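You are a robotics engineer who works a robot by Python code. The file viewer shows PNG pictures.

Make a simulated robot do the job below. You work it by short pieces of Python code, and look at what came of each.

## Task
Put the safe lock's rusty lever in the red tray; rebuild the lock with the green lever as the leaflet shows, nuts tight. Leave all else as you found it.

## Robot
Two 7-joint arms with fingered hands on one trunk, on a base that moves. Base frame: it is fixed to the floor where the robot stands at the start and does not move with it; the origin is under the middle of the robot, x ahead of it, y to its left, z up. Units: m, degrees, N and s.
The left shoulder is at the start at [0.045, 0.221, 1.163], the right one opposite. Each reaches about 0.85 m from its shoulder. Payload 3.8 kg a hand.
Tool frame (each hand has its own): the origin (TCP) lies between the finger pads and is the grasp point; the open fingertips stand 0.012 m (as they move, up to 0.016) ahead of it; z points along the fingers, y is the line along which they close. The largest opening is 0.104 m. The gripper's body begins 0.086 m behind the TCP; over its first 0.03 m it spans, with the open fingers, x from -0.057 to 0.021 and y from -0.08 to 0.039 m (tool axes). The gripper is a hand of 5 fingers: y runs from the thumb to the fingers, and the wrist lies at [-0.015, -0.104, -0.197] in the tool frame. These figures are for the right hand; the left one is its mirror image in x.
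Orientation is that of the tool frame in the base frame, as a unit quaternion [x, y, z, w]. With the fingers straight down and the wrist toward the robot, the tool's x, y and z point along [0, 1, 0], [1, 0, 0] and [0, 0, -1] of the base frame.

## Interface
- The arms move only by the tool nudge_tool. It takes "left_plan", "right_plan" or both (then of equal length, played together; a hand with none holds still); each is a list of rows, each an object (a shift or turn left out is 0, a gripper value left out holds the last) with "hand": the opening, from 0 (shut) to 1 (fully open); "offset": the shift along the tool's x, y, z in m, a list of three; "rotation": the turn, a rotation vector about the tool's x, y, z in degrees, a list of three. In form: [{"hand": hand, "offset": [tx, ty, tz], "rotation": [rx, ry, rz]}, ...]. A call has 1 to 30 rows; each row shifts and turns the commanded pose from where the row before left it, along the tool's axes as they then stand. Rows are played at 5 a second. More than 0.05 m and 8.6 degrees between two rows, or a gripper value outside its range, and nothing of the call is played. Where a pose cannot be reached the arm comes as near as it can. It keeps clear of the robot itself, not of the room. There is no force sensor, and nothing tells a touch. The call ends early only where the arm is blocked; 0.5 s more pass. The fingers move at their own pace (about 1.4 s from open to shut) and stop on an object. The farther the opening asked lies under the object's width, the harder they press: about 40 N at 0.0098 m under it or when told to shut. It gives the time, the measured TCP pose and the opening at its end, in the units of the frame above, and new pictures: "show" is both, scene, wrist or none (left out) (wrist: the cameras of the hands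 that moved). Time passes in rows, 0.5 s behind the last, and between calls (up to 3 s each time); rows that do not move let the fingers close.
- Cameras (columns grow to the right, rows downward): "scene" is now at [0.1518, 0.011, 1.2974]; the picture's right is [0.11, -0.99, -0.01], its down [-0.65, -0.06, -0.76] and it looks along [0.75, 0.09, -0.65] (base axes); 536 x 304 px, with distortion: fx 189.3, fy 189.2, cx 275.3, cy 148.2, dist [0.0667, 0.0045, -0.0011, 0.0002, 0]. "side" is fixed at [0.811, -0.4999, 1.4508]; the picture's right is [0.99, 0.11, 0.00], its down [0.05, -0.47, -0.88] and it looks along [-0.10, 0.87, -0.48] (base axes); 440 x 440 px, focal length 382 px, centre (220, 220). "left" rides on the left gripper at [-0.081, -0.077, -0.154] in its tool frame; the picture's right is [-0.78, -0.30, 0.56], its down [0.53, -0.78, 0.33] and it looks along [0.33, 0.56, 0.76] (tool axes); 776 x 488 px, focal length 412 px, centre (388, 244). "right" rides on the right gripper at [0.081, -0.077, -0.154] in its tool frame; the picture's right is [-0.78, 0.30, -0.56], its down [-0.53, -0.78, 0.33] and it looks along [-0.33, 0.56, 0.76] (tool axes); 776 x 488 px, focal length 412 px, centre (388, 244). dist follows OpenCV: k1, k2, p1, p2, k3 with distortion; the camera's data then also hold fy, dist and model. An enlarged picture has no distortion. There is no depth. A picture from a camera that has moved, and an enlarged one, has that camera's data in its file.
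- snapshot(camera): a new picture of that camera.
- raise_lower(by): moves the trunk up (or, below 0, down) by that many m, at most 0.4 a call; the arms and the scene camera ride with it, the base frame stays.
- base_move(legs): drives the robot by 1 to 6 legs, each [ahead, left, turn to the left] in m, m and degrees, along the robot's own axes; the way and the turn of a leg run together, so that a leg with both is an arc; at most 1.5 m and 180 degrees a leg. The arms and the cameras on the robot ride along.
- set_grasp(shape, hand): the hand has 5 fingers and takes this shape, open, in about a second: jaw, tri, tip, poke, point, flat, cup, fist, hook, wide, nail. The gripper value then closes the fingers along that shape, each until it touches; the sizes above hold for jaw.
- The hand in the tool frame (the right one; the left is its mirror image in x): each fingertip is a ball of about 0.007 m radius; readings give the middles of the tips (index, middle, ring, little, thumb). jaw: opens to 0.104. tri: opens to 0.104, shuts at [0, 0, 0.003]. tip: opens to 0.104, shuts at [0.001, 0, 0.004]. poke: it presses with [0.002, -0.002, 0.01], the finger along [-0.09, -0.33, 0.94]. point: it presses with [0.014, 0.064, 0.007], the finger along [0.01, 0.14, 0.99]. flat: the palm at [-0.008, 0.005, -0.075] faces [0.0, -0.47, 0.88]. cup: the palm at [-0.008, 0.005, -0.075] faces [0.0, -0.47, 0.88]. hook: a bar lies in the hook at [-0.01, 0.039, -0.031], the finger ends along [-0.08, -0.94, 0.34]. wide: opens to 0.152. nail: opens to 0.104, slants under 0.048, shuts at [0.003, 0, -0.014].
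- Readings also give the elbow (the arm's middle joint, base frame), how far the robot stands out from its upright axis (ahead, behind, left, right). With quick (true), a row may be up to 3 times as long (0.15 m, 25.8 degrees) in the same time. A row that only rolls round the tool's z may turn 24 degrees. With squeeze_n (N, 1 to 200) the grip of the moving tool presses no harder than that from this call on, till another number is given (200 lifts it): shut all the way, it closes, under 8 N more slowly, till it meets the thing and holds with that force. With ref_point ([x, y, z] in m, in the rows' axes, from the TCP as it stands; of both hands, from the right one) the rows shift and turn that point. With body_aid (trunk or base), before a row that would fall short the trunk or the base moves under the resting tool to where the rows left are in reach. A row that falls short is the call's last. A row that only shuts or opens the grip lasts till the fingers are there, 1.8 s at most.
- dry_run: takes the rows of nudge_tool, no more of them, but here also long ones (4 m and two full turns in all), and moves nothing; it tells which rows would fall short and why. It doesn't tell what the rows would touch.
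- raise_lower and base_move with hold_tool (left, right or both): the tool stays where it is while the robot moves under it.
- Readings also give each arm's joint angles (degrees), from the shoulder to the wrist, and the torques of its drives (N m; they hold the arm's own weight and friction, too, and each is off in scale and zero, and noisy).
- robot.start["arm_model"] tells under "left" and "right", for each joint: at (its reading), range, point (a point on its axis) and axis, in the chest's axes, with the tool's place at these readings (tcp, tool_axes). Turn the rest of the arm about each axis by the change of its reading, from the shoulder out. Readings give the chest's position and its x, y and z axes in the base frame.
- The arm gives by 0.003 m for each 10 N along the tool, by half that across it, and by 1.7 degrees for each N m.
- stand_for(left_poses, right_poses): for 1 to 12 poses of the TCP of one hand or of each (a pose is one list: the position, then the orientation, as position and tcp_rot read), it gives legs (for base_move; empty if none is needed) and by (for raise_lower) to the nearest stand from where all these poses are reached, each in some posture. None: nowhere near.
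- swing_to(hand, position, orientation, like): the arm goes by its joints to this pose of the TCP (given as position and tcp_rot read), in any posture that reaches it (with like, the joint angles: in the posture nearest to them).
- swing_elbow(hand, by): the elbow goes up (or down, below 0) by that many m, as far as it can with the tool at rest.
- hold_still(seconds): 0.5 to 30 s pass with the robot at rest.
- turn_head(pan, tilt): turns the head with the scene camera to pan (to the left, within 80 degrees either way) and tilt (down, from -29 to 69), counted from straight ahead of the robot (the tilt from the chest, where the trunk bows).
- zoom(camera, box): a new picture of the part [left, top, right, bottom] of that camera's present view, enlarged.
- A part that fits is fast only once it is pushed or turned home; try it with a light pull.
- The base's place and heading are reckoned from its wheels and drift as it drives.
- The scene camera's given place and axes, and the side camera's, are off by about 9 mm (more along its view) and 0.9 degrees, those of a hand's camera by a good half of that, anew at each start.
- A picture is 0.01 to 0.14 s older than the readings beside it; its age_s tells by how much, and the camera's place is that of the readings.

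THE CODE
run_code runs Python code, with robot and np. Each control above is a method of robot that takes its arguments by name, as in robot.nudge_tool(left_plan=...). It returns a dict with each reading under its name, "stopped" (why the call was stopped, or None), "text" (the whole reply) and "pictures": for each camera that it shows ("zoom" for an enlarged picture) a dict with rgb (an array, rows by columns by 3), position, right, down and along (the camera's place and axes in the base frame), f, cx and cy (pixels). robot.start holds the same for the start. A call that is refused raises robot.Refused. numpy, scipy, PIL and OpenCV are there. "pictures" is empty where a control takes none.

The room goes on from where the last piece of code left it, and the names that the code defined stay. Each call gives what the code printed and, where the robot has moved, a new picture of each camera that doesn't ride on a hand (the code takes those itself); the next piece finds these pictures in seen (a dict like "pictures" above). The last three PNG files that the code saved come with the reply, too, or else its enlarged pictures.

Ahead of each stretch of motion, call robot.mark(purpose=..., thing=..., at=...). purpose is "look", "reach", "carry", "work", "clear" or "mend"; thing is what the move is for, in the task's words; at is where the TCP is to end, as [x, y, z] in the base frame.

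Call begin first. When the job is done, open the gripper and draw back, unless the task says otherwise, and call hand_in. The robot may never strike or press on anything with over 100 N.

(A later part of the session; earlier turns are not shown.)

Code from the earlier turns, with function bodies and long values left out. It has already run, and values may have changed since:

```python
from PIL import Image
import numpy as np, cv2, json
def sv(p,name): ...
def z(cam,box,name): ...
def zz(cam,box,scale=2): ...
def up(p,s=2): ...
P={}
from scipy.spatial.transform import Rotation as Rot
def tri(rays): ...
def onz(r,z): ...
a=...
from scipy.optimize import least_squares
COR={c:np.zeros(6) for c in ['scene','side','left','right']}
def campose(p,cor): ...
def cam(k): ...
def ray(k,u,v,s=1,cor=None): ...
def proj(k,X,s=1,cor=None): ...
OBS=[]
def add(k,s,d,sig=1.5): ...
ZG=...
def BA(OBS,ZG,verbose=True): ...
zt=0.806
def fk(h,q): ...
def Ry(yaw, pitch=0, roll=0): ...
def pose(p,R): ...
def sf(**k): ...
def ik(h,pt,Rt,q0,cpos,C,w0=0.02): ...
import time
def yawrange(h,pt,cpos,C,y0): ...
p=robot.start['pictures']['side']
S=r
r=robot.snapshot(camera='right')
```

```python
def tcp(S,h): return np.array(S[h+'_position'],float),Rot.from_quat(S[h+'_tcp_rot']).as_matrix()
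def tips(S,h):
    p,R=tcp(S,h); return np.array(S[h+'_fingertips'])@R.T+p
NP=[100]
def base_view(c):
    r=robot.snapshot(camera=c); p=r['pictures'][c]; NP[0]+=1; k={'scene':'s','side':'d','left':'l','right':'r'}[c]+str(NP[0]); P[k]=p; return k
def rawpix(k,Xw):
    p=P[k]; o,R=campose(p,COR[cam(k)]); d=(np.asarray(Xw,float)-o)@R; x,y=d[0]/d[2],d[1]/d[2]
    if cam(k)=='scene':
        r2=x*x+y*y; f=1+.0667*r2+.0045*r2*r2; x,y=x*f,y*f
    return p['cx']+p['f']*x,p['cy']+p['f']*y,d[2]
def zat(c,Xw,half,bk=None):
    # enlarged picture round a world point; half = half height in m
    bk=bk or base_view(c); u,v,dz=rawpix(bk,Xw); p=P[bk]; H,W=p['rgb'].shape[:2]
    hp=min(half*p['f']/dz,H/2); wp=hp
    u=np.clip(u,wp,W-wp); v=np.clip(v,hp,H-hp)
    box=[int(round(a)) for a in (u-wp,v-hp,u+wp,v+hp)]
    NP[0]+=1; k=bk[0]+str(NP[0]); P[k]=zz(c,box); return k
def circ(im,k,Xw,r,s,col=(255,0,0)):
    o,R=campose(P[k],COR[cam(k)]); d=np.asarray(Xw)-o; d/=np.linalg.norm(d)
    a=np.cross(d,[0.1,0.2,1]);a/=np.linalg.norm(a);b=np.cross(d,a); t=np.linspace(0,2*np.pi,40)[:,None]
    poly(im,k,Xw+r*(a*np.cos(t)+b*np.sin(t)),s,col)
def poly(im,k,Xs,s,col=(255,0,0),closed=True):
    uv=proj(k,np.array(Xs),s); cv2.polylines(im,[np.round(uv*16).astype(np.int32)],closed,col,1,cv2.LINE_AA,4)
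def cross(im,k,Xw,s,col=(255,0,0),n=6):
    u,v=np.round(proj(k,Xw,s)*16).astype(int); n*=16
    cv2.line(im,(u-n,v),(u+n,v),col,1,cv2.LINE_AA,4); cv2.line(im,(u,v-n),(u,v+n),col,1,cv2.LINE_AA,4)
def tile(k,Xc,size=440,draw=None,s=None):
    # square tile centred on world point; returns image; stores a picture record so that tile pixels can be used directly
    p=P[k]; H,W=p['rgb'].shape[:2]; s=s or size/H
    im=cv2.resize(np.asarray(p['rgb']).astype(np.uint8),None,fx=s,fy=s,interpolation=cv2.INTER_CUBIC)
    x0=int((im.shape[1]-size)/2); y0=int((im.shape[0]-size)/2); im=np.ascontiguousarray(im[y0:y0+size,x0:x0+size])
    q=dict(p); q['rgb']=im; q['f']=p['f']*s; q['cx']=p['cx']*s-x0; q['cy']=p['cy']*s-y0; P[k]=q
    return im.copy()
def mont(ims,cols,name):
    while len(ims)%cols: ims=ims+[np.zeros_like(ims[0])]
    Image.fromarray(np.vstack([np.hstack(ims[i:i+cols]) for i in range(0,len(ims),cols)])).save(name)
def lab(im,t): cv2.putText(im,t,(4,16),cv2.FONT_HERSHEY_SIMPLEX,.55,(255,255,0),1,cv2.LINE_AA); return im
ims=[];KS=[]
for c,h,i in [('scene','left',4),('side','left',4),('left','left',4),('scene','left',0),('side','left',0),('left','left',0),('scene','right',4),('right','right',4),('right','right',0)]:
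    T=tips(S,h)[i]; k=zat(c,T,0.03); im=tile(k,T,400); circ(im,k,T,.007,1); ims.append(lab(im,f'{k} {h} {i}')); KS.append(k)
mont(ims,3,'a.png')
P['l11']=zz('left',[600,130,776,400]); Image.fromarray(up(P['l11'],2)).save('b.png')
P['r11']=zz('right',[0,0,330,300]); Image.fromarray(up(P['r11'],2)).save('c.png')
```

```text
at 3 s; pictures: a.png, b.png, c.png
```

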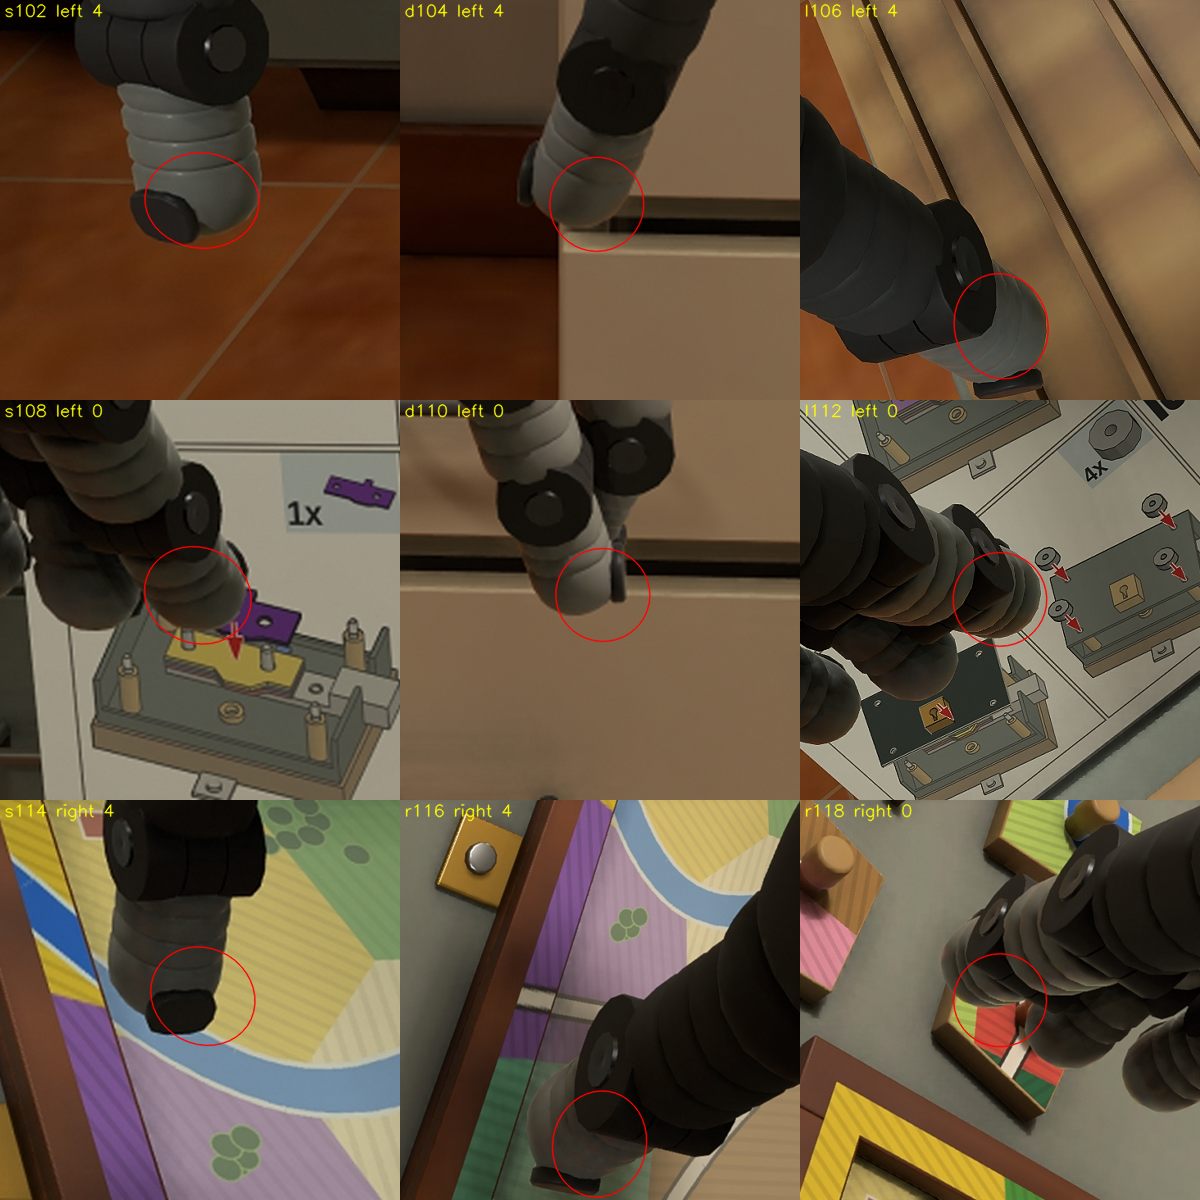

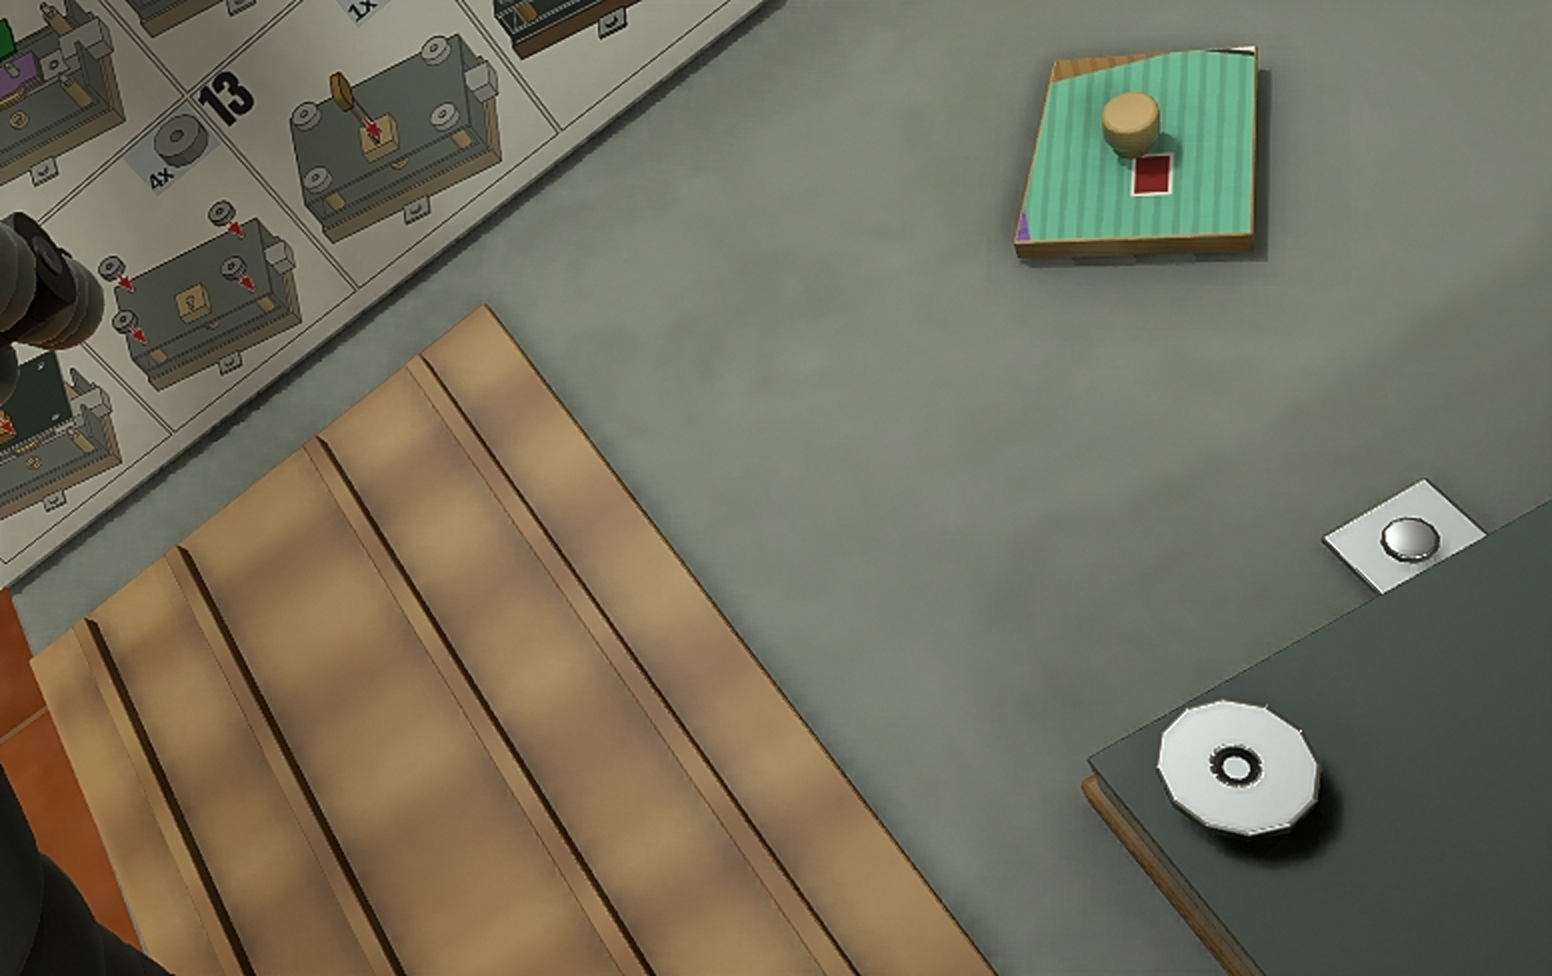

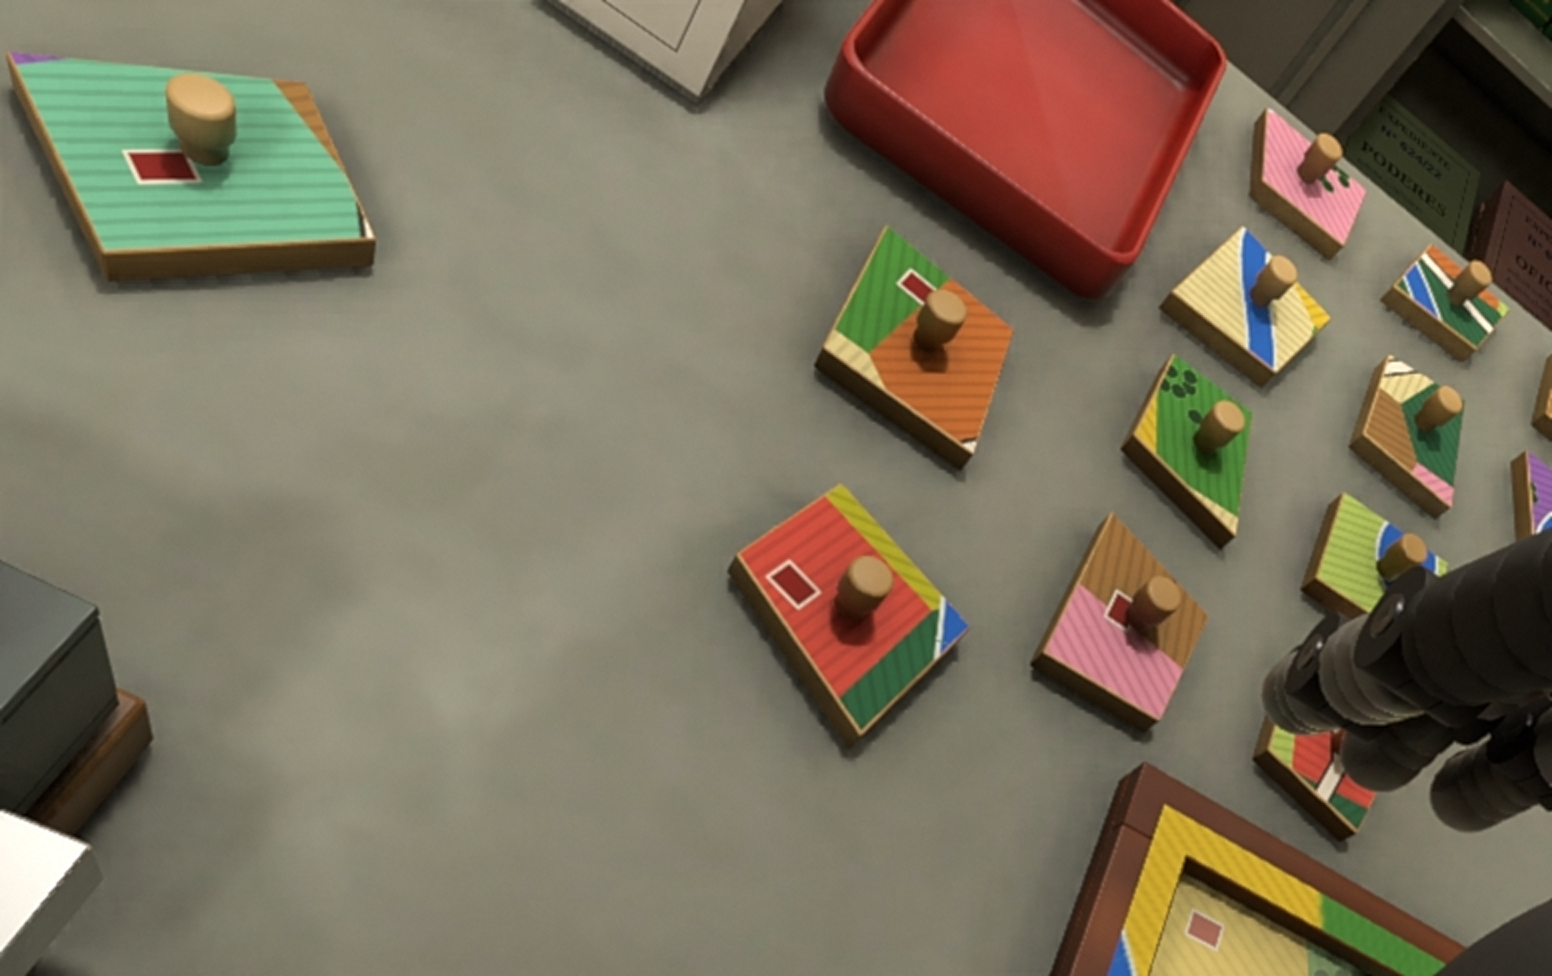

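```python
EP0={'s1','s2','s3','s4','s5','s6','l1','l2','r1','r0'}
EPT=np.zeros(3); SHOT={}
def shotkey(k):
    p=P[k]; return (k[0],)+tuple(np.round(p['position'],4))+tuple(np.round(p['along'],4))
def campose2(k,cor=None,ept=None,sh=None):
    p=P[k]; cor=COR[cam(k)] if cor is None else cor; ept=EPT if ept is None else ept
    if '_R' not in p:
        R=np.column_stack([p['right'],p['down'],p['along']]).astype(float); U,_,Vt=np.linalg.svd(R); p['_R']=U@Vt
    R=p['_R']; o=np.array(p['position'],float)+R@cor[:3]; R=R@Rot.from_rotvec(cor[3:]).as_matrix()
    sh=SHOT.get(shotkey(k)) if sh is None else sh
    if sh is not None:
        Rs=Rot.from_rotvec(sh[3:]).as_matrix(); c=o+R[:,2]*(0.18 if k[0] in 'lr' else 0.0)
        o=c+Rs@(o-c)+sh[:3]; R=Rs@R
    if k in EP0 or k[0]=='d':
        c,s_=np.cos(ept[2]),np.sin(ept[2]); Rz=np.array([[c,-s_,0],[s_,c,0],[0,0,1]]); c0=np.array([.33,-.1,0])
        o=Rz@(o-c0)+c0+[ept[0],ept[1],0]; R=Rz@R
    return o,R
def ray(k,u,v,s=1):
    p=P[k]; o,R=campose2(k)
    d=R@np.array([((u+.5)/s-p['cx'])/p['f'],((v+.5)/s-p['cy'])/p['f'],1]); return o,d/np.linalg.norm(d)
def proj(k,X,s=1,oR=None):
    p=P[k]; o,R=oR or campose2(k); d=(np.asarray(X,float)-o)@R
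    return np.stack([(p['cx']+p['f']*d[...,0]/d[...,2])*s-.5,(p['cy']+p['f']*d[...,1]/d[...,2])*s-.5],-1)
def rawpix(k,Xw):
    p=P[k]; o,R=campose2(k); d=(np.asarray(Xw,float)-o)@R; x,y=d[0]/d[2],d[1]/d[2]
    if cam(k)=='scene':
        r2=x*x+y*y; f=1+.0667*r2+.0045*r2*r2; x,y=x*f,y*f
    return p['cx']+p['f']*x,p['cy']+p['f']*y,d[2]
def circ(im,k,Xw,r,s=1,col=(255,0,0)):
    o,R=campose2(k); d=np.asarray(Xw)-o; d/=np.linalg.norm(d)
    a=np.cross(d,[0.1,0.2,1]);a/=np.linalg.norm(a);b=np.cross(d,a); t=np.linspace(0,2*np.pi,40)[:,None]
    poly(im,k,Xw+r*(a*np.cos(t)+b*np.sin(t)),s,col)
ANCH=[]
TL,TR=tips(S,'left'),tips(S,'right')
for k,Xw,u,v,sg in [('s102',TL[4],198,186,8),('d104',TL[4],178,183,8),('l106',TL[4],200,335,14),('s108',TL[0],198,182,8),('d110',TL[0],169,173,8),('l112',TL[0],195,193,8),('s114',TR[4],165,175,10),('r116',TR[4],172,325,14),('r118',TR[0],185,163,8)]:
    ANCH.append((k,Xw.copy(),u,v,1,sg))
add('s10',2.5,{'nFL':(440,103),'nFR':(924,117),'nNL':(353,401),'nNR':(904,418),'covNL':(266,484),'covNR':(982,509),'covFR':(996,100),'covFL':(394,85),'escNL':(561,413),'escNR':(692,417),'escFR':(711,285),'boltTF':(1055,239),'boltTN':(1055,331),'gR':(88,443),'bdNR':(154,628),'screwN':(639,670),'brNL':(586,714),'brNR':(685,717)},2)
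add('s11',2.5,{'gL':(325,597),'gR':(435,597),'bdNL':(46,693),'bdNR':(469,694),'bdFR':(615,221),'bdFL':(334,221),'pN':(820,346),'pL':(766,309),'pR':(877,305),'pF':(831,269),'knob':(821,288)},1.5)
add('d2',2.5,{'pN':(718,818),'pL':(812,713),'pF':(949,825),'pR':(865,920),'screwF':(469,744),'brFL':(499,720),'brFR':(499,786)},1.5)
add('s1',2,{'pN':(559,143),'pL':(464,96),'pR':(640,88)},1.5)
add('l11',2,{'nFL':(1236,765),'covFL':(1089,759),'bdFR':(486,304),'bdFL':(30,660),'pN':(1252,234),'pL':(1015,243),'pF':(1054,62),'pR':(1256,46),'knob':(1131,114),'screwF':(1411,537),'brFL':(1323,539),'brFR':(1425,479)},1.5)
add('r11',2,{'pN':(105,252),'pL':(9,54),'pR':(374,239),'pF':(305,83),'knob':(199,94),'covFR':(98,608),'boltTF':(90,846)},2.5)
ZG+= [['pN','pL','pR','pF'],['brNL','brNR','brFL','brFR'],['escNL','escNR','escFR']]
def BA(verbose=True):
    global EPT
    names=sorted({o[0] for o in OBS if sum(1 for q in OBS if q[0]==o[0])>1})
    ob=[o for o in OBS if o[0] in names]; ni={n:i for i,n in enumerate(names)}
    X0=np.array([tri([ray(k,u,v,s) for n,k,u,v,s,_ in ob if n==m])[0] for m in names])
    cams=list(COR); keys=sorted({o[1] for o in ob}|{a[0] for a in ANCH}); shots=sorted({shotkey(k) for k in keys if k[0]!='d'}); si={k:(shots.index(shotkey(k)) if k[0]!='d' else None) for k in keys}
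    G={k:(np.array([ni[o[0]] for o in ob if o[1]==k],int),np.array([[(o[2]+.5)/o[4]-.5,(o[3]+.5)/o[4]-.5] for o in ob if o[1]==k]).reshape(-1,2),np.array([o[5]/o[4] for o in ob if o[1]==k])[:,None]) for k in keys}
    sg={'scene':[.005,.005,.008,.009,.009,.009],'side':[.005,.005,.008,.009,.009,.009],'left':[.003,.003,.004,.005,.005,.005],'right':[.003,.003,.004,.005,.005,.005]}
    n0=27; n1=n0+6*len(shots)
    def f(x):
        c={n:x[6*i:6*i+6] for i,n in enumerate(cams)}; e=x[24:27]; sh=x[n0:n1].reshape(-1,6); Xs=x[n1:].reshape(-1,3)
        cache={}; oR={}
        for k in keys:
            kk=(si[k],k[0])
            if kk not in cache: cache[kk]=campose2(k,c[cam(k)],e,sh[si[k]] if si[k] is not None else np.zeros(6))
            oR[k]=cache[kk]
        r=[((proj(k,Xs[G[k][0]],1,oR[k])-G[k][1])/G[k][2]).ravel() for k in keys if len(G[k][0])]
        r+=[(proj(k,Xw,s,oR[k])-[u,v])/sig for k,Xw,u,v,s,sig in ANCH]
        r+=[c[n]/sg[n] for n in cams]+[e/[.01,.01,.01],(sh/[.0005,.0005,.0005,.0015,.0015,.0015]).ravel()]
        for g in ZG:
            zs=np.array([Xs[ni[n]][2] for n in g if n in ni]); r.append((zs-zs.mean())/0.0002)
        return np.concatenate(r)
    x0=np.concatenate([COR[n] for n in cams]+[EPT]+[SHOT.get(s,np.zeros(6)) for s in shots]+[X0.ravel()])
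    s=least_squares(f,x0,loss='soft_l1',x_scale=0.001,max_nfev=25)
    for i,n in enumerate(cams): COR[n]=s.x[6*i:6*i+6]
    EPT=s.x[24:27]
    for i,k in enumerate(shots): SHOT[k]=s.x[n0+6*i:n0+6*i+6]
    X=dict(zip(names,s.x[n1:].reshape(-1,3)))
    cov=np.linalg.pinv(s.jac.T@s.jac); sd=np.sqrt(np.diag(cov))
    for i,n in enumerate(cams): print(n,COR[n][:3]*1000,np.degrees(COR[n][3:]),'+-',sd[6*i:6*i+3]*1000)
    print('ept',EPT*1000,'cost',s.cost)
    if verbose:
        for n in names:
            res=[(k,np.round(proj(k,X[n],s_)-[u,v],1).tolist()) for m,k,u,v,s_,sg_ in ob if m==n and np.abs(proj(k,X[n],s_)-[u,v]).max()>2*sg_]
            print(n,X[n],np.round(sd[n1+3*ni[n]:n1+3*ni[n]+3]*1000,1),res)
        print([(k,np.round(proj(k,Xw,s_)-[u,v]).tolist()) for k,Xw,u,v,s_,sig in ANCH])
    return X
t=time.time(); X=BA(); print(time.time()-t)
```

```text
scene [ 9.2012  9.6636 -8.9531] [-0.0486  0.2314 -0.2514] +- [1.7495 1.2515 1.403 ]
side [ 1.9137 -2.5841 -4.0626] [ 0.2574 -0.2714 -0.0086] +- [2.9747 1.7797 3.0253]
left [-0.8436  2.0947  2.9315] [-0.1968  0.446   0.1512] +- [1.0834 1.213  1.1812]
right [5.1625 2.2098 4.1803] [-0.1612 -0.0158  0.3995] +- [1.2067 1.2695 1.3904]
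ept [-1.0449 -0.9328 -0.4246] cost 50.01107737653149
baseNLb [0.6592 0.0902 0.8012] [0.9 1.  1.9] []
baseNRb [ 0.6711 -0.0805  0.8013] [0.9 0.9 1.9] []
bdFL [0.9588 0.36   0.8046] [1.8 2.3 1.9] [('l2', [-0.4, 3.0])]
bdFR [0.9776 0.1605 0.8046] [1.7 1.4 1.9] []
bdNL [0.6297 0.325  0.8046] [1.1 1.8 2. ] []
bdNR [0.6495 0.1263 0.8045] [0.9 1.1 1.9] [('l1', [-0.1, -3.1])]
boltTF [ 0.7566 -0.0882  0.8435] [1.  0.9 1.8] [('d1', [-3.2, 2.3])]
boltTN [ 0.7293 -0.0901  0.8439] [0.9 0.9 1.7] []
brFL [0.8049 0.0266 0.8021] [1.1 0.9 1.9] []
brFR [0.8066 0.0034 0.8021] [1.1 0.9 1.9] []
brNL [0.6418 0.0152 0.8022] [0.8 0.9 1.9] []
brNR [ 0.6435 -0.0078  0.8021] [0.8 0.9 1.9] []
covFL [0.7756 0.0957 0.8606] [0.9 0.9 1.6] []
covFR [ 0.7866 -0.0697  0.8606] [1.  0.8 1.6] []
covNL [0.6619 0.0878 0.8606] [0.8 1.  1.7] []
covNR [ 0.6732 -0.0772  0.8606] [0.8 0.9 1.7] []
escFR [ 0.7153 -0.0065  0.8751] [0.8 0.9 1.6] []
escNL [0.6785 0.0205 0.8751] [0.8 0.9 1.6] [('d1', [0.7, -3.3])]
escNR [ 0.6807 -0.0088  0.8752] [0.8 0.9 1.6] []
gL [0.683  0.2106 0.8167] [0.9 1.3 1.9] []
gR [0.6884 0.1567 0.8167] [0.8 1.1 1.9] []
knob [ 0.9076 -0.      0.8263] [1.4 0.9 1.8] []
nFL [0.762  0.0761 0.8732] [0.8 0.9 1.6] []
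nFR [ 0.7704 -0.0519  0.8733] [0.9 0.8 1.6] []
nNL [0.6781 0.0702 0.8733] [0.8 0.9 1.6] []
nNR [ 0.6867 -0.0575  0.8732] [0.8 0.9 1.6] []
pF [ 0.9401 -0.0007  0.8088] [1.5 1.  1.9] []
pL [0.9016 0.0351 0.8087] [1.4 1.  1.9] []
pN [ 0.8722 -0.0048  0.8087] [1.3 0.9 1.9] [('d2', [0.9, -3.0])]
pR [ 0.9134 -0.0347  0.8088] [1.5 0.9 1.9] []
screwF [0.7965 0.0141 0.8056] [1.  0.9 2. ] []
screwN [0.6524 0.0043 0.8057] [0.8 0.9 1.9] []
[('s102', [6.0, 0.0]), ('d104', [2.0, -3.0]), ('l106', [-2.0, -5.0]), ('s108', [-4.0, 3.0]), ('d110', [6.0, -3.0]), ('l112', [0.0, 8.0]), ('s114', [5.0, -2.0]), ('r116', [8.0, 2.0]), ('r118', [-1.0, 11.0])]
3.4557201862335205
at 3 s; pictures: none, as the robot has not moved
```

```python
LC=np.mean([X[n] for n in ['nNL','nFL','nNR','nFR']],0)
ex=(X['nFL']+X['nFR']-X['nNL']-X['nNR'])/2; ey=(X['nNL']+X['nFL']-X['nNR']-X['nFR'])/2
print(LC,np.linalg.norm(ex),np.linalg.norm(ey),np.degrees(np.arctan2(ex[1],ex[0])),np.degrees(np.arctan2(ey[1],ey[0]))-90)
LY=np.degrees(np.arctan2(ey[1],ey[0]))-90
def Rz(a): return Rot.from_euler('z',a,degrees=True).as_matrix()
print('keytop',tri([ray('s1',523,150,2),ray('d1',412,193,2.5),ray('s10',614,238,2.5)]))
print('keyhole',tri([ray('s1',517,272,2),ray('d1',421,364,2.5),ray('s10',638,340,2.5)]))
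def boxdraw(im,k,c,h,R,s=1,col=(255,0,0)):
    for zs in (-1,1): poly(im,k,[c+R@(np.array([a,b,zs])*h) for a,b in [(-1,-1),(1,-1),(1,1),(-1,1)]],s,col)
    for a,b in [(-1,-1),(1,-1),(1,1),(-1,1)]: poly(im,k,[c+R@(np.array([a,b,zs])*h) for zs in (-1,1)],s,col,False)
KB=np.array([0.6985,0.0074,0.907])
ims=[]
for c in ['scene','side']:
    k=zat(c,KB-[0,0,.01],0.04); im=tile(k,KB,600); boxdraw(im,k,KB,np.array([.016,.0035,.013]),Rz(LY)); ims.append(lab(im,k))
mont(ims,2,'a.png')

CMD={h:list(tcp(S,h)) for h in ['left','right']}
GR={'left':1.0,'right':1.0}
def rows_from(h,poses,start=None):
    p,R=start or CMD[h]; rows=[]
    for q,Q,g in poses:
        row={'offset':[float(a) for a in R.T@(q-p)],'rotation':[float(a) for a in np.degrees(Rot.from_matrix(R.T@Q).as_rotvec())]}
        if g is not None: row['hand']=float(np.clip(g,0,1))
        rows.append(row); p,R=q,Q
    return rows
def plan(h,wps,start=None,g0=None,acc=0.018,blend=0.03):
    # wps: (p,R,opening in m or None,step in m per row); a flowing path with rounded corners
    p0,R0_=start or CMD[h]; g=GR[h] if g0 is None else g0
    Ps=[p0];Rs=[R0_];Gs=[g];Vs=[]
    for w in wps:
        Ps.append(np.array(w[0],float) if w[0] is not None else Ps[-1]); Rs.append(w[1] if len(w)>1 and w[1] is not None else Rs[-1])
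        Gs.append(w[2]/0.104 if len(w)>2 and w[2] is not None else Gs[-1]); Vs.append(w[3] if len(w)>3 else 0.045)
    n=len(wps); rv=[Rot.from_matrix(Rs[i+1]@Rs[i].T).as_rotvec() for i in range(n)]
    L=[max(np.linalg.norm(Ps[i+1]-Ps[i]),np.degrees(np.linalg.norm(rv[i]))/8.0*0.045,1e-6) for i in range(n)]
    cum=np.concatenate([[0],np.cumsum(L)])
    def at(s):
        i=min(np.searchsorted(cum,s,side='right')-1,n-1); f=(s-cum[i])/L[i]
        p=Ps[i]+f*(Ps[i+1]-Ps[i])
        for j in range(1,n):
            b=min(blend,L[j-1]*.4,L[j]*.4); d=abs(s-cum[j])
            if d<b: p=p+((Ps[j+1]-Ps[j])/L[j]-(Ps[j]-Ps[j-1])/L[j-1])*(b-d)**2/(4*b)
        return p,Rot.from_rotvec(rv[i]*f).as_matrix()@Rs[i],Gs[i]+f*(Gs[i+1]-Gs[i])
    ss=np.linspace(0,cum[-1],800); ds=ss[1]
    v=np.array([Vs[min(np.searchsorted(cum,s,side='right')-1,n-1)] for s in ss],float); v[0]=min(v[0],acc/2); v[-1]=min(v[-1],acc/3)
    for i in range(1,len(v)): v[i]=min(v[i],np.sqrt(v[i-1]**2+2*acc*ds))
    for i in range(len(v)-2,-1,-1): v[i]=min(v[i],np.sqrt(v[i+1]**2+2*acc*ds))
    T=np.concatenate([[0],np.cumsum(ds*2/(v[1:]+v[:-1]))]); N=max(1,int(np.ceil(T[-1]-1e-6)))
    return [at(min(np.interp(T[-1]*(i+1)/N,T,ss),cum[-1])) for i in range(N)]
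LOG=[]
def report(h):
    p,R=tcp(S,h); e=(p-CMD[h][0])*1000; a=np.degrees(Rot.from_matrix(R@CMD[h][1].T).as_rotvec())
    print(f"{h} t={S['time']} cmd={CMD[h][0]} err_mm={np.round(e,1)} err_deg={np.round(a,2)} w={S[h+'_gripper_width']} q={S[h+'_joint angles']} tq={S[h+'_joint torques']} stopped={S['stopped']}")
    LOG.append((h,CMD[h][0].copy(),CMD[h][1].copy(),e,a,S[h+'_gripper_width'],S[h+'_joint angles'],S[h+'_joint torques']))
def run(left=None,right=None,**kw):
    global S
    pl={h:list(x) for h,x in (('left',left),('right',right)) if x}
    N=max(len(x) for x in pl.values())
    for h in pl: pl[h]+=[pl[h][-1]]*(N-len(pl[h]))
    nch=int(np.ceil(N/30)); sz=int(np.ceil(N/nch))
    for i in range(0,N,sz):
        args={h+'_plan':rows_from(h,pl[h][i:i+sz]) for h in pl}
        S=robot.nudge_tool(**args,**kw)
        for h in pl:
            q,Q,g=pl[h][i:i+sz][-1]; CMD[h]=[np.array(q),Q]
            if g is not None: GR[h]=g
        if S['stopped']:
            print(S['text'])
            for h in pl: report(h)
            raise RuntimeError('stopped: '+str(S['stopped']))
    for h in pl: report(h)
def dry(h,poses):
    r=robot.dry_run(**{h+'_plan':rows_from(h,poses)}); print(r['text']); return r
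def W(h,p,R=None,g=None): return (np.array(p,float),CMD[h][1] if R is None else R,None if g is None else g/0.104)
pk=plan('right',[(KB+[0,0,.06],Ry(90+LY),0.04),(KB,None,None,0.015)]); print(len(pk)); dry('right',pk)
n=X['nNL']
for nm in ['nNL','nFL','nNR','nFR']:
    n=X[nm]; print(nm)
    dry('left',[W('left',n+[0,0,.05],Ry(0)),W('left',n,Ry(0))]+[W('left',n,Ry(y)) for y in range(-20,-221,-20)]+[W('left',n,Ry(y)) for y in range(-200,81,20)])
```

```text
[0.7243 0.0092 0.8733] 0.083997715262909 0.12813392611589405 3.957782394888883 3.785888006953499
keytop (array([0.6981, 0.0075, 0.9201]), [0.0006124726217567228, 0.0003751016986764922, 0.0008925579238350256])
keyhole (array([0.6985, 0.0074, 0.8753]), [0.00013412658438936072, 0.00013085223121925524, 9.01479032184584e-05])
18
every row is in reach
right fingertips at the last pose, as now bent (base frame): [[0.69, 0.065, 0.904], [0.707, 0.067, 0.903], [0.724, 0.068, 0.907], [0.739, 0.067, 0.926], [0.704, -0.051, 0.905]]
nNL
left hand would fall short: row 1, 2, 3, 4, 23, 24, 25, 26, 27, 28 (row 1: joint 4 at its end (1 is at the shoulder); short by 0.079 m and 0.0 degrees; another posture of the arm reaches the last pose; with body_aid the robot looks for a place from which the rows are in reach)
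left fingertips at the last pose, as now bent (base frame): [[0.695, 0.125, 0.87], [0.679, 0.129, 0.869], [0.662, 0.133, 0.873], [0.647, 0.132, 0.892], [0.669, 0.011, 0.871]]
nFL
every row is in reach
left fingertips at the last pose, as now bent (base frame): [[0.779, 0.131, 0.87], [0.762, 0.135, 0.869], [0.746, 0.139, 0.873], [0.731, 0.138, 0.892], [0.753, 0.017, 0.871]]
nNR
left hand would fall short: row 28 (row 28: joint 6, 7 at its end (1 is at the shoulder); short by 0.002 m and 4.0 degrees; another posture of the arm reaches the last pose; with body_aid the robot looks for a place from which the rows are in reach)
left fingertips at the last pose, as now bent (base frame): [[0.704, -0.003, 0.87], [0.687, 0.001, 0.869], [0.671, 0.005, 0.873], [0.656, 0.005, 0.892], [0.678, -0.117, 0.871]]
nFR
every row is in reach
left fingertips at the last pose, as now bent (base frame): [[0.788, 0.003, 0.87], [0.771, 0.007, 0.869], [0.754, 0.011, 0.873], [0.739, 0.011, 0.892], [0.762, -0.111, 0.871]]
at 3 s; pictures: scene, side, a.png
```

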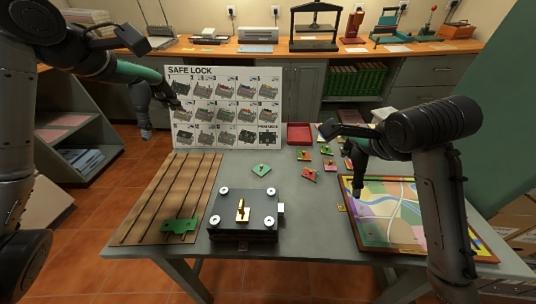

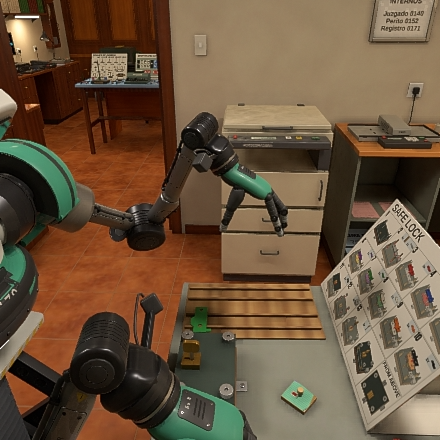

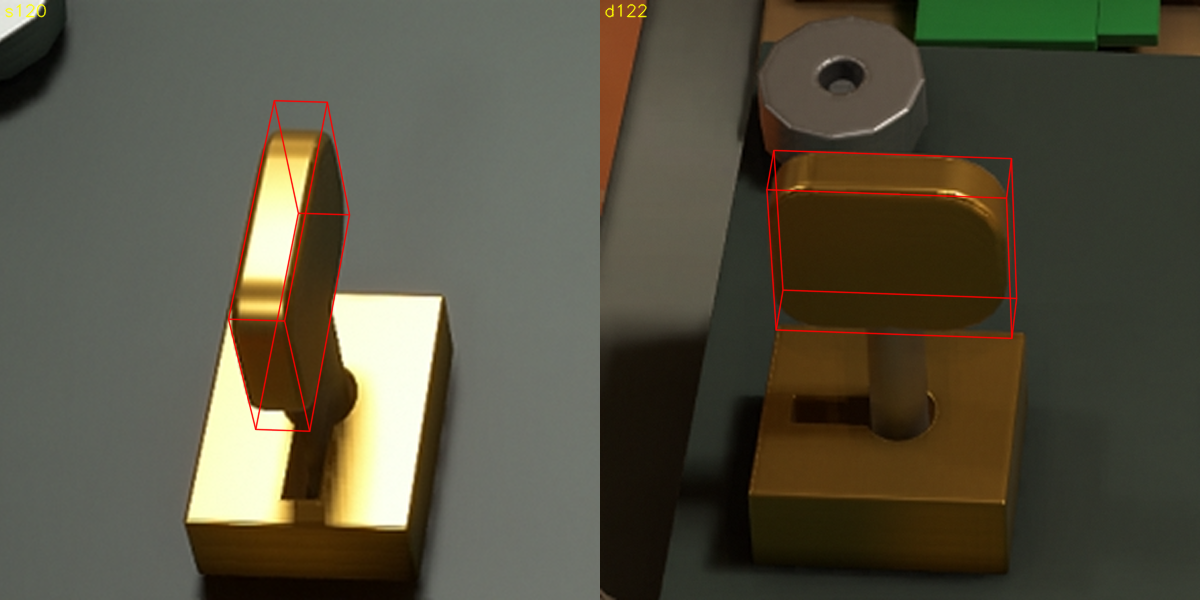

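```python
def dr(h,ws):
    r=robot.dry_run(**{h+'_plan':rows_from(h,ws)}); print('  ',r['text'].split('\n')[0])
n=X['nNL']
print('green'); dr('left',[W('left',[.75,.18,.88],Ry(6)),W('left',[.685,.18,.815]),W('left',[.685,.18,.89]),W('left',[.74,.03,.89],Ry(4)),W('left',[.74,.03,.85],Ry(4))])
print('cover'); dr('left',[W('left',[.75,.05,.92],Ry(4)),W('left',[.697,.006,.87],Ry(4)),W('left',[.697,.006,.91],Ry(4)),W('left',[.70,-.17,.91],Ry(4)),W('left',[.70,-.17,.81],Ry(4))])
print('nNL'); dr('left',[W('left',n+[0.05,0,.03],Ry(-60))]+[W('left',n+[0,0,.03],Ry(y)) for y in range(-60,-301,-20)])
dr('left',[W('left',n+[0.05,0,.03],Ry(-60))]+[W('left',n+[0,0,.03],Ry(y)) for y in range(-60,61,10)])
for pit in (0,15,25,35,45):
    print('tray',pit); dr('left',[W('left',[.8,.03,.95],Ry(4)),W('left',[1.0,-.125,.92],Ry(4,pit)),W('left',[1.08,-.125,.88],Ry(4,pit)),W('left',[1.08,-.125,.815],Ry(4,pit))])
print('key'); dr('right',[W('right',KB+[0,0,.05],Ry(94)),W('right',KB,Ry(94)),W('right',KB+[0,0,.09],Ry(94)),W('right',[.66,-.36,1.0],Ry(94))])
```

```text
green
   left hand would fall short: row 3, 4 (row 3: joint 4 at its end (1 is at the shoulder); short by 0.037 m and 0.0 degrees; another posture of the arm reaches the last pose; with body_aid the robot looks for a place from which the rows are in reach)
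cover
   every row is in reach
nNL
   left hand would fall short: row 12, 13, 14 (row 12: joint 6, 7 at its end (1 is at the shoulder); short by 0.002 m and 4.0 degrees; another posture of the arm reaches the last pose; with body_aid the robot looks for a place from which the rows are in reach)
   left hand would fall short: row 5, 6, 7, 8, 9, 10, 11, 12, 13, 14 (row 5: joint 4 at its end (1 is at the shoulder); short by 0.002 m and 10.0 degrees; another posture of the arm reaches the last pose; with body_aid the robot looks for a place from which the rows are in reach)
tray 0
   left hand would fall short: row 3, 4 (row 3: the arm is stretched; short by 0.04 m and 0.0 degrees; the last pose is in reach with the trunk moved by -0.1 m; with body_aid the robot looks for a place from which the rows are in reach)
tray 15
   left hand would fall short: row 4 (row 4: the arm is stretched; short by 0.048 m and 0.0 degrees; the last pose is in reach with the trunk moved by -0.15 m; with body_aid the robot looks for a place from which the rows are in reach)
tray 25
   every row is in reach
tray 35
   every row is in reach
tray 45
   every row is in reach
key
   every row is in reach
at 3 s; pictures: scene, side
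```

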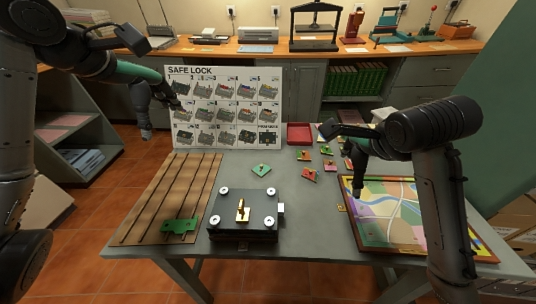

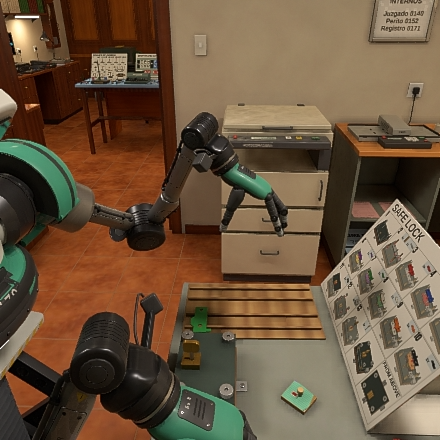

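```python
robot.mark(purpose='reach',thing='key',at=[0.6985,0.0074,0.91])
S=robot.set_grasp(shape='tri',hand='right'); print(S['right_fingertips'],S['right_gripper_width'],S['right_position'])
run(right=plan('right',[(KB+[0,0,.04],Ry(90+LY),0.03)]))
print(S['right_fingertips'],S['chest position'])
ims=[]
for c in ['scene','side','right']:
    k=zat(c,KB+[0,0,.01],0.05); im=tile(k,KB,600); boxdraw(im,k,KB,np.array([.016,.0035,.013]),Rz(LY))
    for T in tips(S,'right')[[0,1,4]]: circ(im,k,T,.007,1,(0,255,255))
    ims.append(lab(im,k))
mont(ims,3,'a.png'); k=base_view('right'); sv(P[k],'b.png'); print(k)
```

```text
[[0.0082, 0.0579, 0.0035], [-0.0088, 0.0594, 0.0042], [-0.0249, -0.0073, -0.0532], [-0.0373, -0.0088, -0.0569], [0.0007, -0.0601, 0.0015]] 0.102 [0.772, -0.2361, 0.9684]
right t=7.4 cmd=[0.6985 0.0074 0.947 ] err_mm=[2.4 2.  1.1] err_deg=[ 0.23 -0.11  0.11] w=0.0296 q=[56.3, 11.4, -51.9, 106.3, 67.0, -87.4, -20.4] tq=[9.67, -2.78, 8.8, 5.36, 0.27, 1.19, 0.15] stopped=None
[[0.0093, 0.0205, 0.0039], [-0.0088, 0.021, 0.0038], [-0.0249, -0.0069, -0.055], [-0.0362, -0.0084, -0.0615], [0.0008, -0.022, 0.0025]] [0.3307, -0.0988, 1.1682]
r129
at 7 s; pictures: scene, side, a.png, b.png
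```

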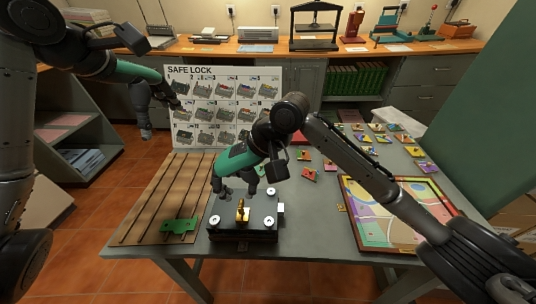

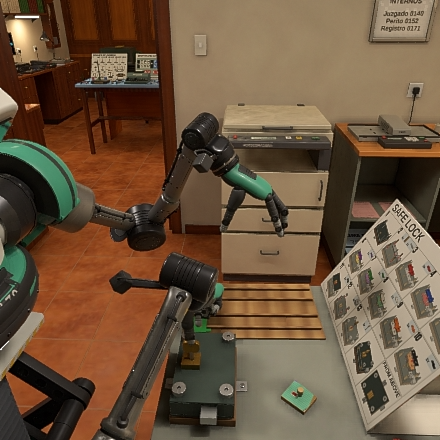

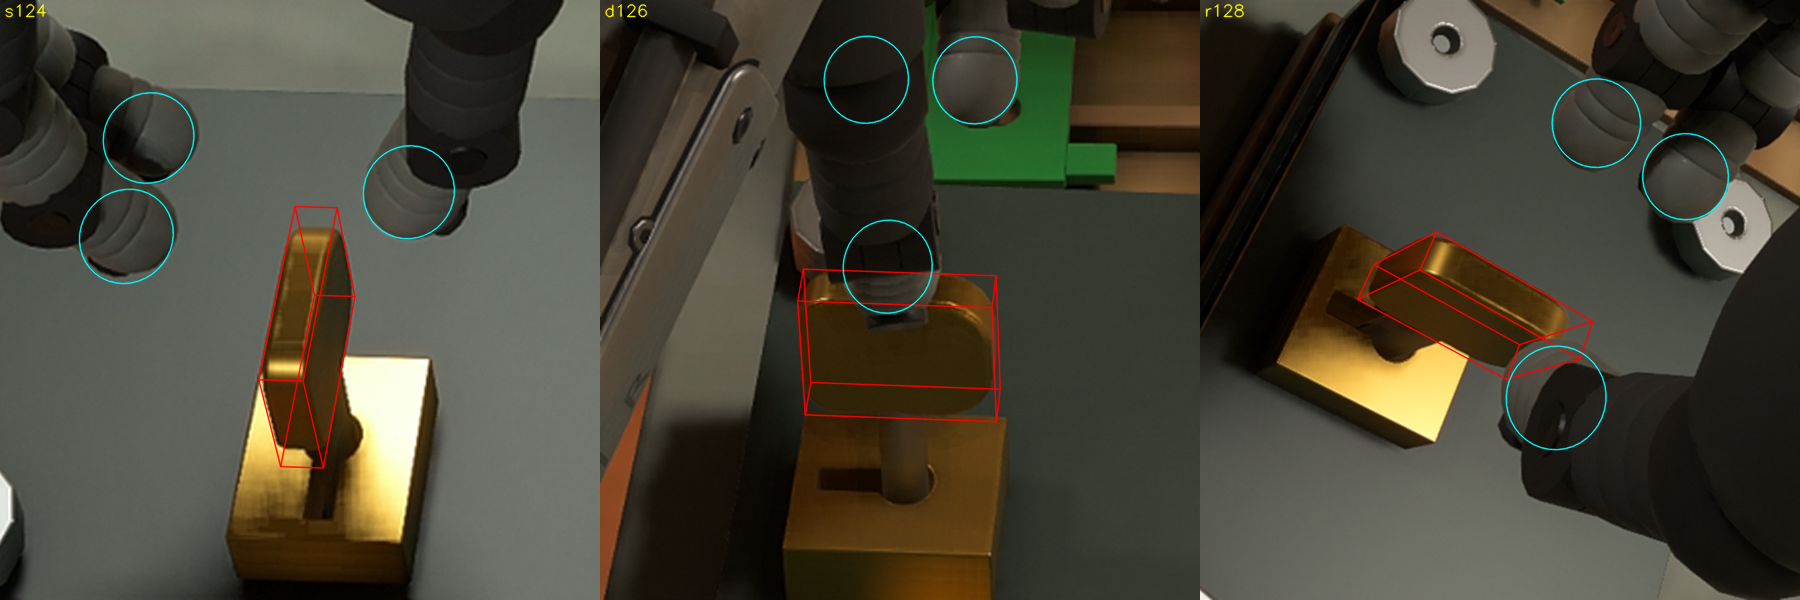

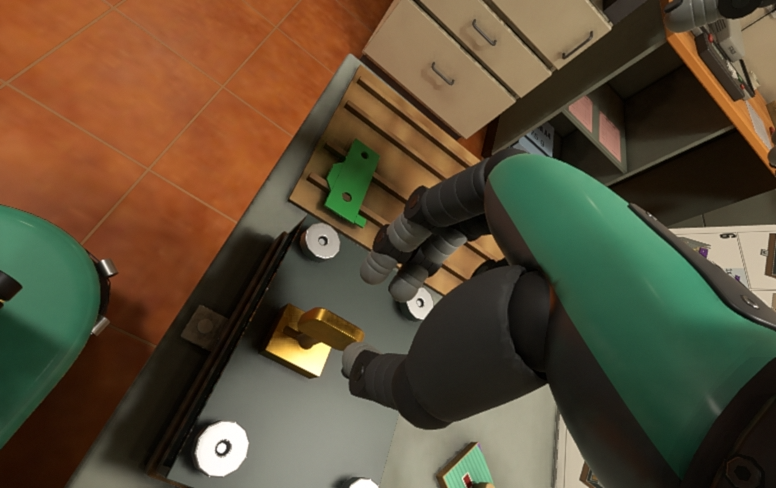

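```python
def sync(h,gain=1.0,rot=0.5):
    p,R=tcp(S,h); CMD[h][0]=CMD[h][0]+gain*(p-CMD[h][0])
    CMD[h][1]=Rot.from_rotvec(rot*Rot.from_matrix(R@CMD[h][1].T).as_rotvec()).as_matrix()@CMD[h][1]
sync('right',0.9)
add('r128',1,{'nNL':(247,39),'nFL':(532,222)},2)
ims=[]
for n in ['nNR','gL','gR','screwN']:
    k=zat('right',X[n],0.02); im=tile(k,X[n],400); cross(im,k,X[n],1); ims.append(lab(im,k+' '+n))
mont(ims,4,'b.png')
KG=KB+[0,0.0005,0.003]
run(right=plan('right',[(KG,Ry(90+LY),0.022,0.012)]))
ims=[]
for c in ['scene','side','right']:
    k=zat(c,KB,0.04); im=tile(k,KB,600); boxdraw(im,k,KB,np.array([.016,.0035,.013]),Rz(LY))
    for T in tips(S,'right')[[0,1,4]]: circ(im,k,T,.007,1,(0,255,255))
    ims.append(lab(im,k))
mont(ims,3,'a.png'); print(tips(S,'right'))
```

```text
right t=8.7 cmd=[0.6985 0.0079 0.91  ] err_mm=[-0.7 -1.6 -0.6] err_deg=[-0.23 -0.01 -0.12] w=0.022 q=[52.4, 13.3, -54.2, 106.5, 64.3, -83.9, -22.5] tq=[9.12, -2.38, 8.23, 5.16, 0.19, 1.21, 0.08] stopped=None
[[ 0.6876  0.0235  0.9056]
 [ 0.7056  0.0248  0.9062]
 [ 0.7231  0.0012  0.9644]
 [ 0.7345  0.0005  0.9709]
 [ 0.6994 -0.0123  0.9064]]
at 9 s; pictures: scene, side, b.png, a.png
```

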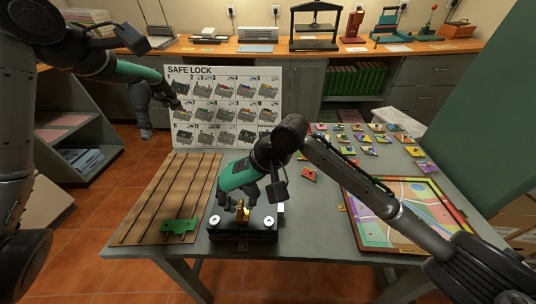

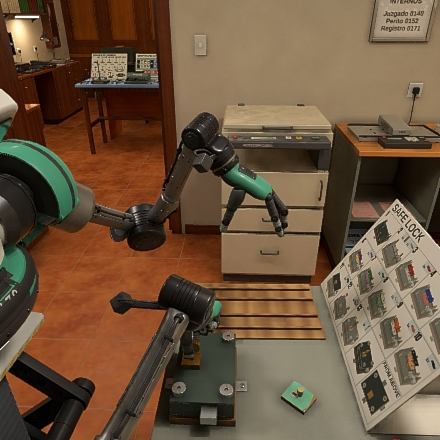

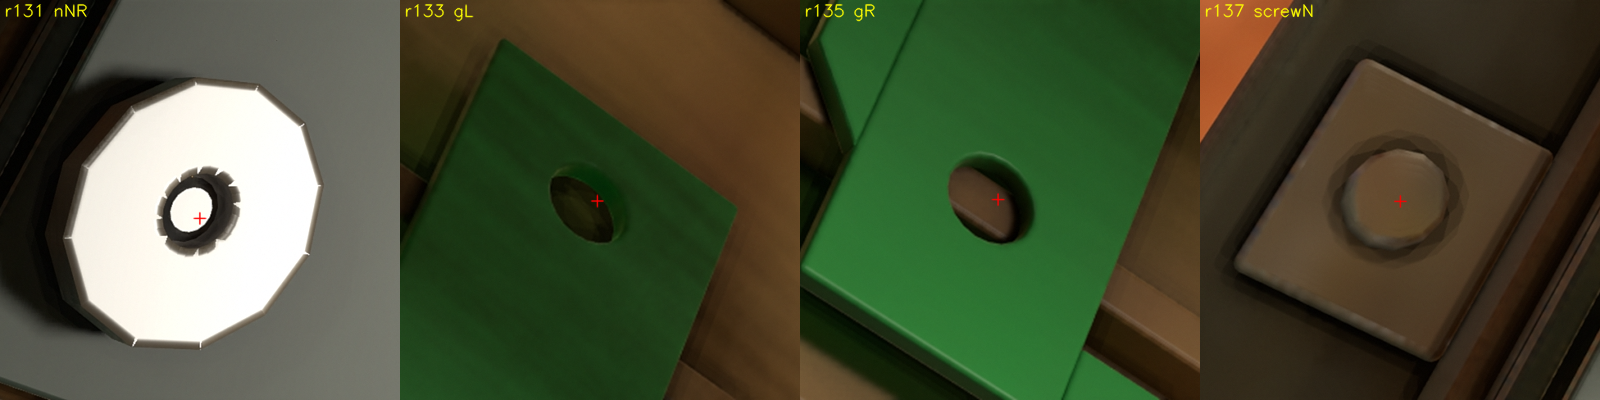

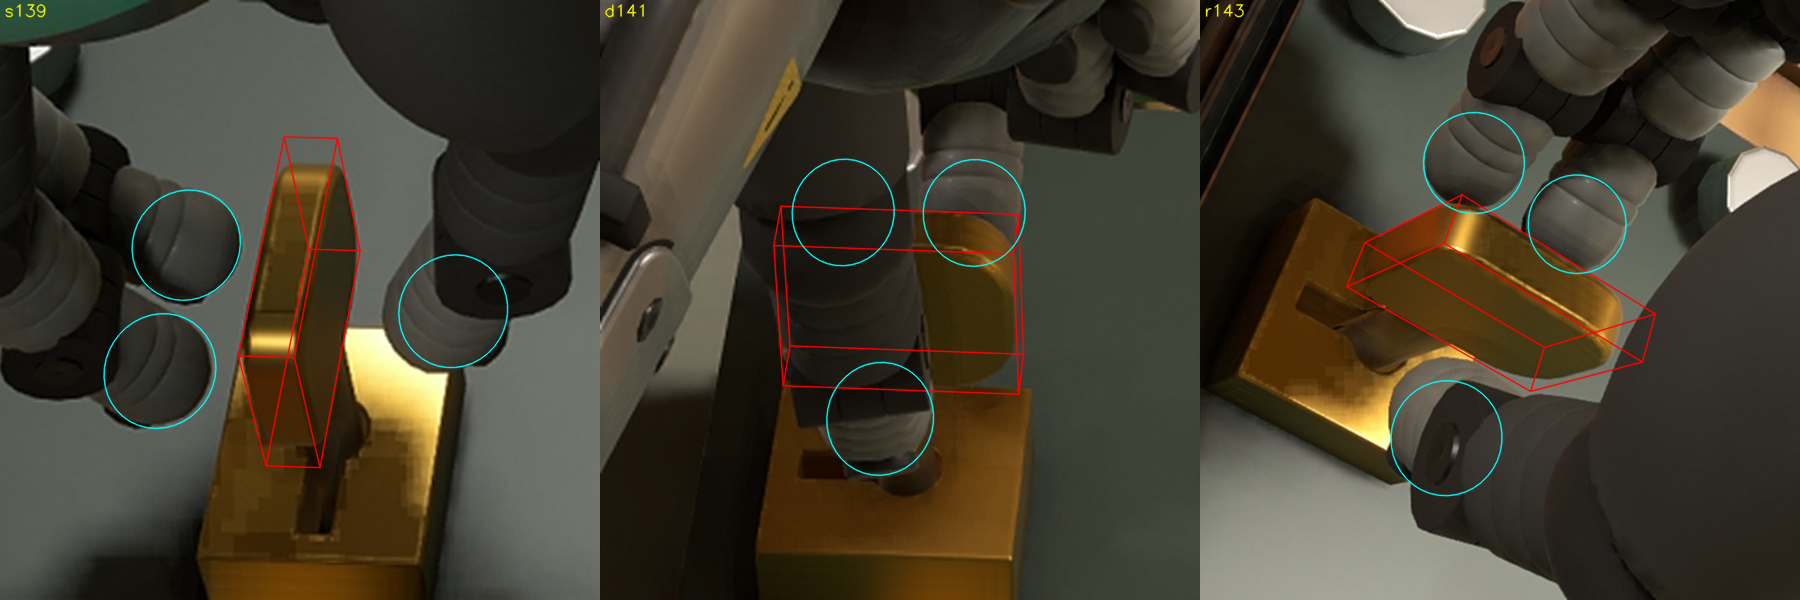

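```python
add('r131',1,{'nNR':(198,211)},3); add('r133',1,{'gL':(188,202)},3); add('r135',1,{'gR':(191,197)},3); add('r137',1,{'screwN':(198,198)},3)
sync('right',0.5)
run(right=[W('right',KG+[0.0003,0,0.0003],None,0.012),W('right',KG+[0.0003,0,0.0003],None,0.0),W('right',KG+[0.0003,0,0.0003],None,0.0),W('right',KG+[0.0003,0,0.0003],None,0.0)],squeeze_n=18)
ims=[]
for c in ['scene','side','right']:
    k=zat(c,KB,0.04); im=tile(k,KB,600); boxdraw(im,k,KB,np.array([.016,.0035,.013]),Rz(LY))
    ims.append(lab(im,k))
mont(ims,3,'a.png'); print(tips(S,'right')); KEYGRASP=(CMD['right'][0].copy(),CMD['right'][1].copy(),tcp(S,'right'))
```

```text
right t=10.7 cmd=[0.6988 0.0079 0.9103] err_mm=[-0.9 -0.7 -1.2] err_deg=[-0.11 -0.   -0.06] w=0.0039 q=[52.5, 13.2, -54.2, 106.2, 64.4, -84.0, -22.6] tq=[9.95, -2.54, 8.67, 5.54, 0.2, 1.12, 0.1] stopped=None
[[ 0.6886  0.0145  0.9057]
 [ 0.707   0.0181  0.9059]
 [ 0.723   0.0015  0.9722]
 [ 0.7347  0.0029  0.9771]
 [ 0.6988 -0.0021  0.9071]]
at 11 s; pictures: scene, side, a.png
```

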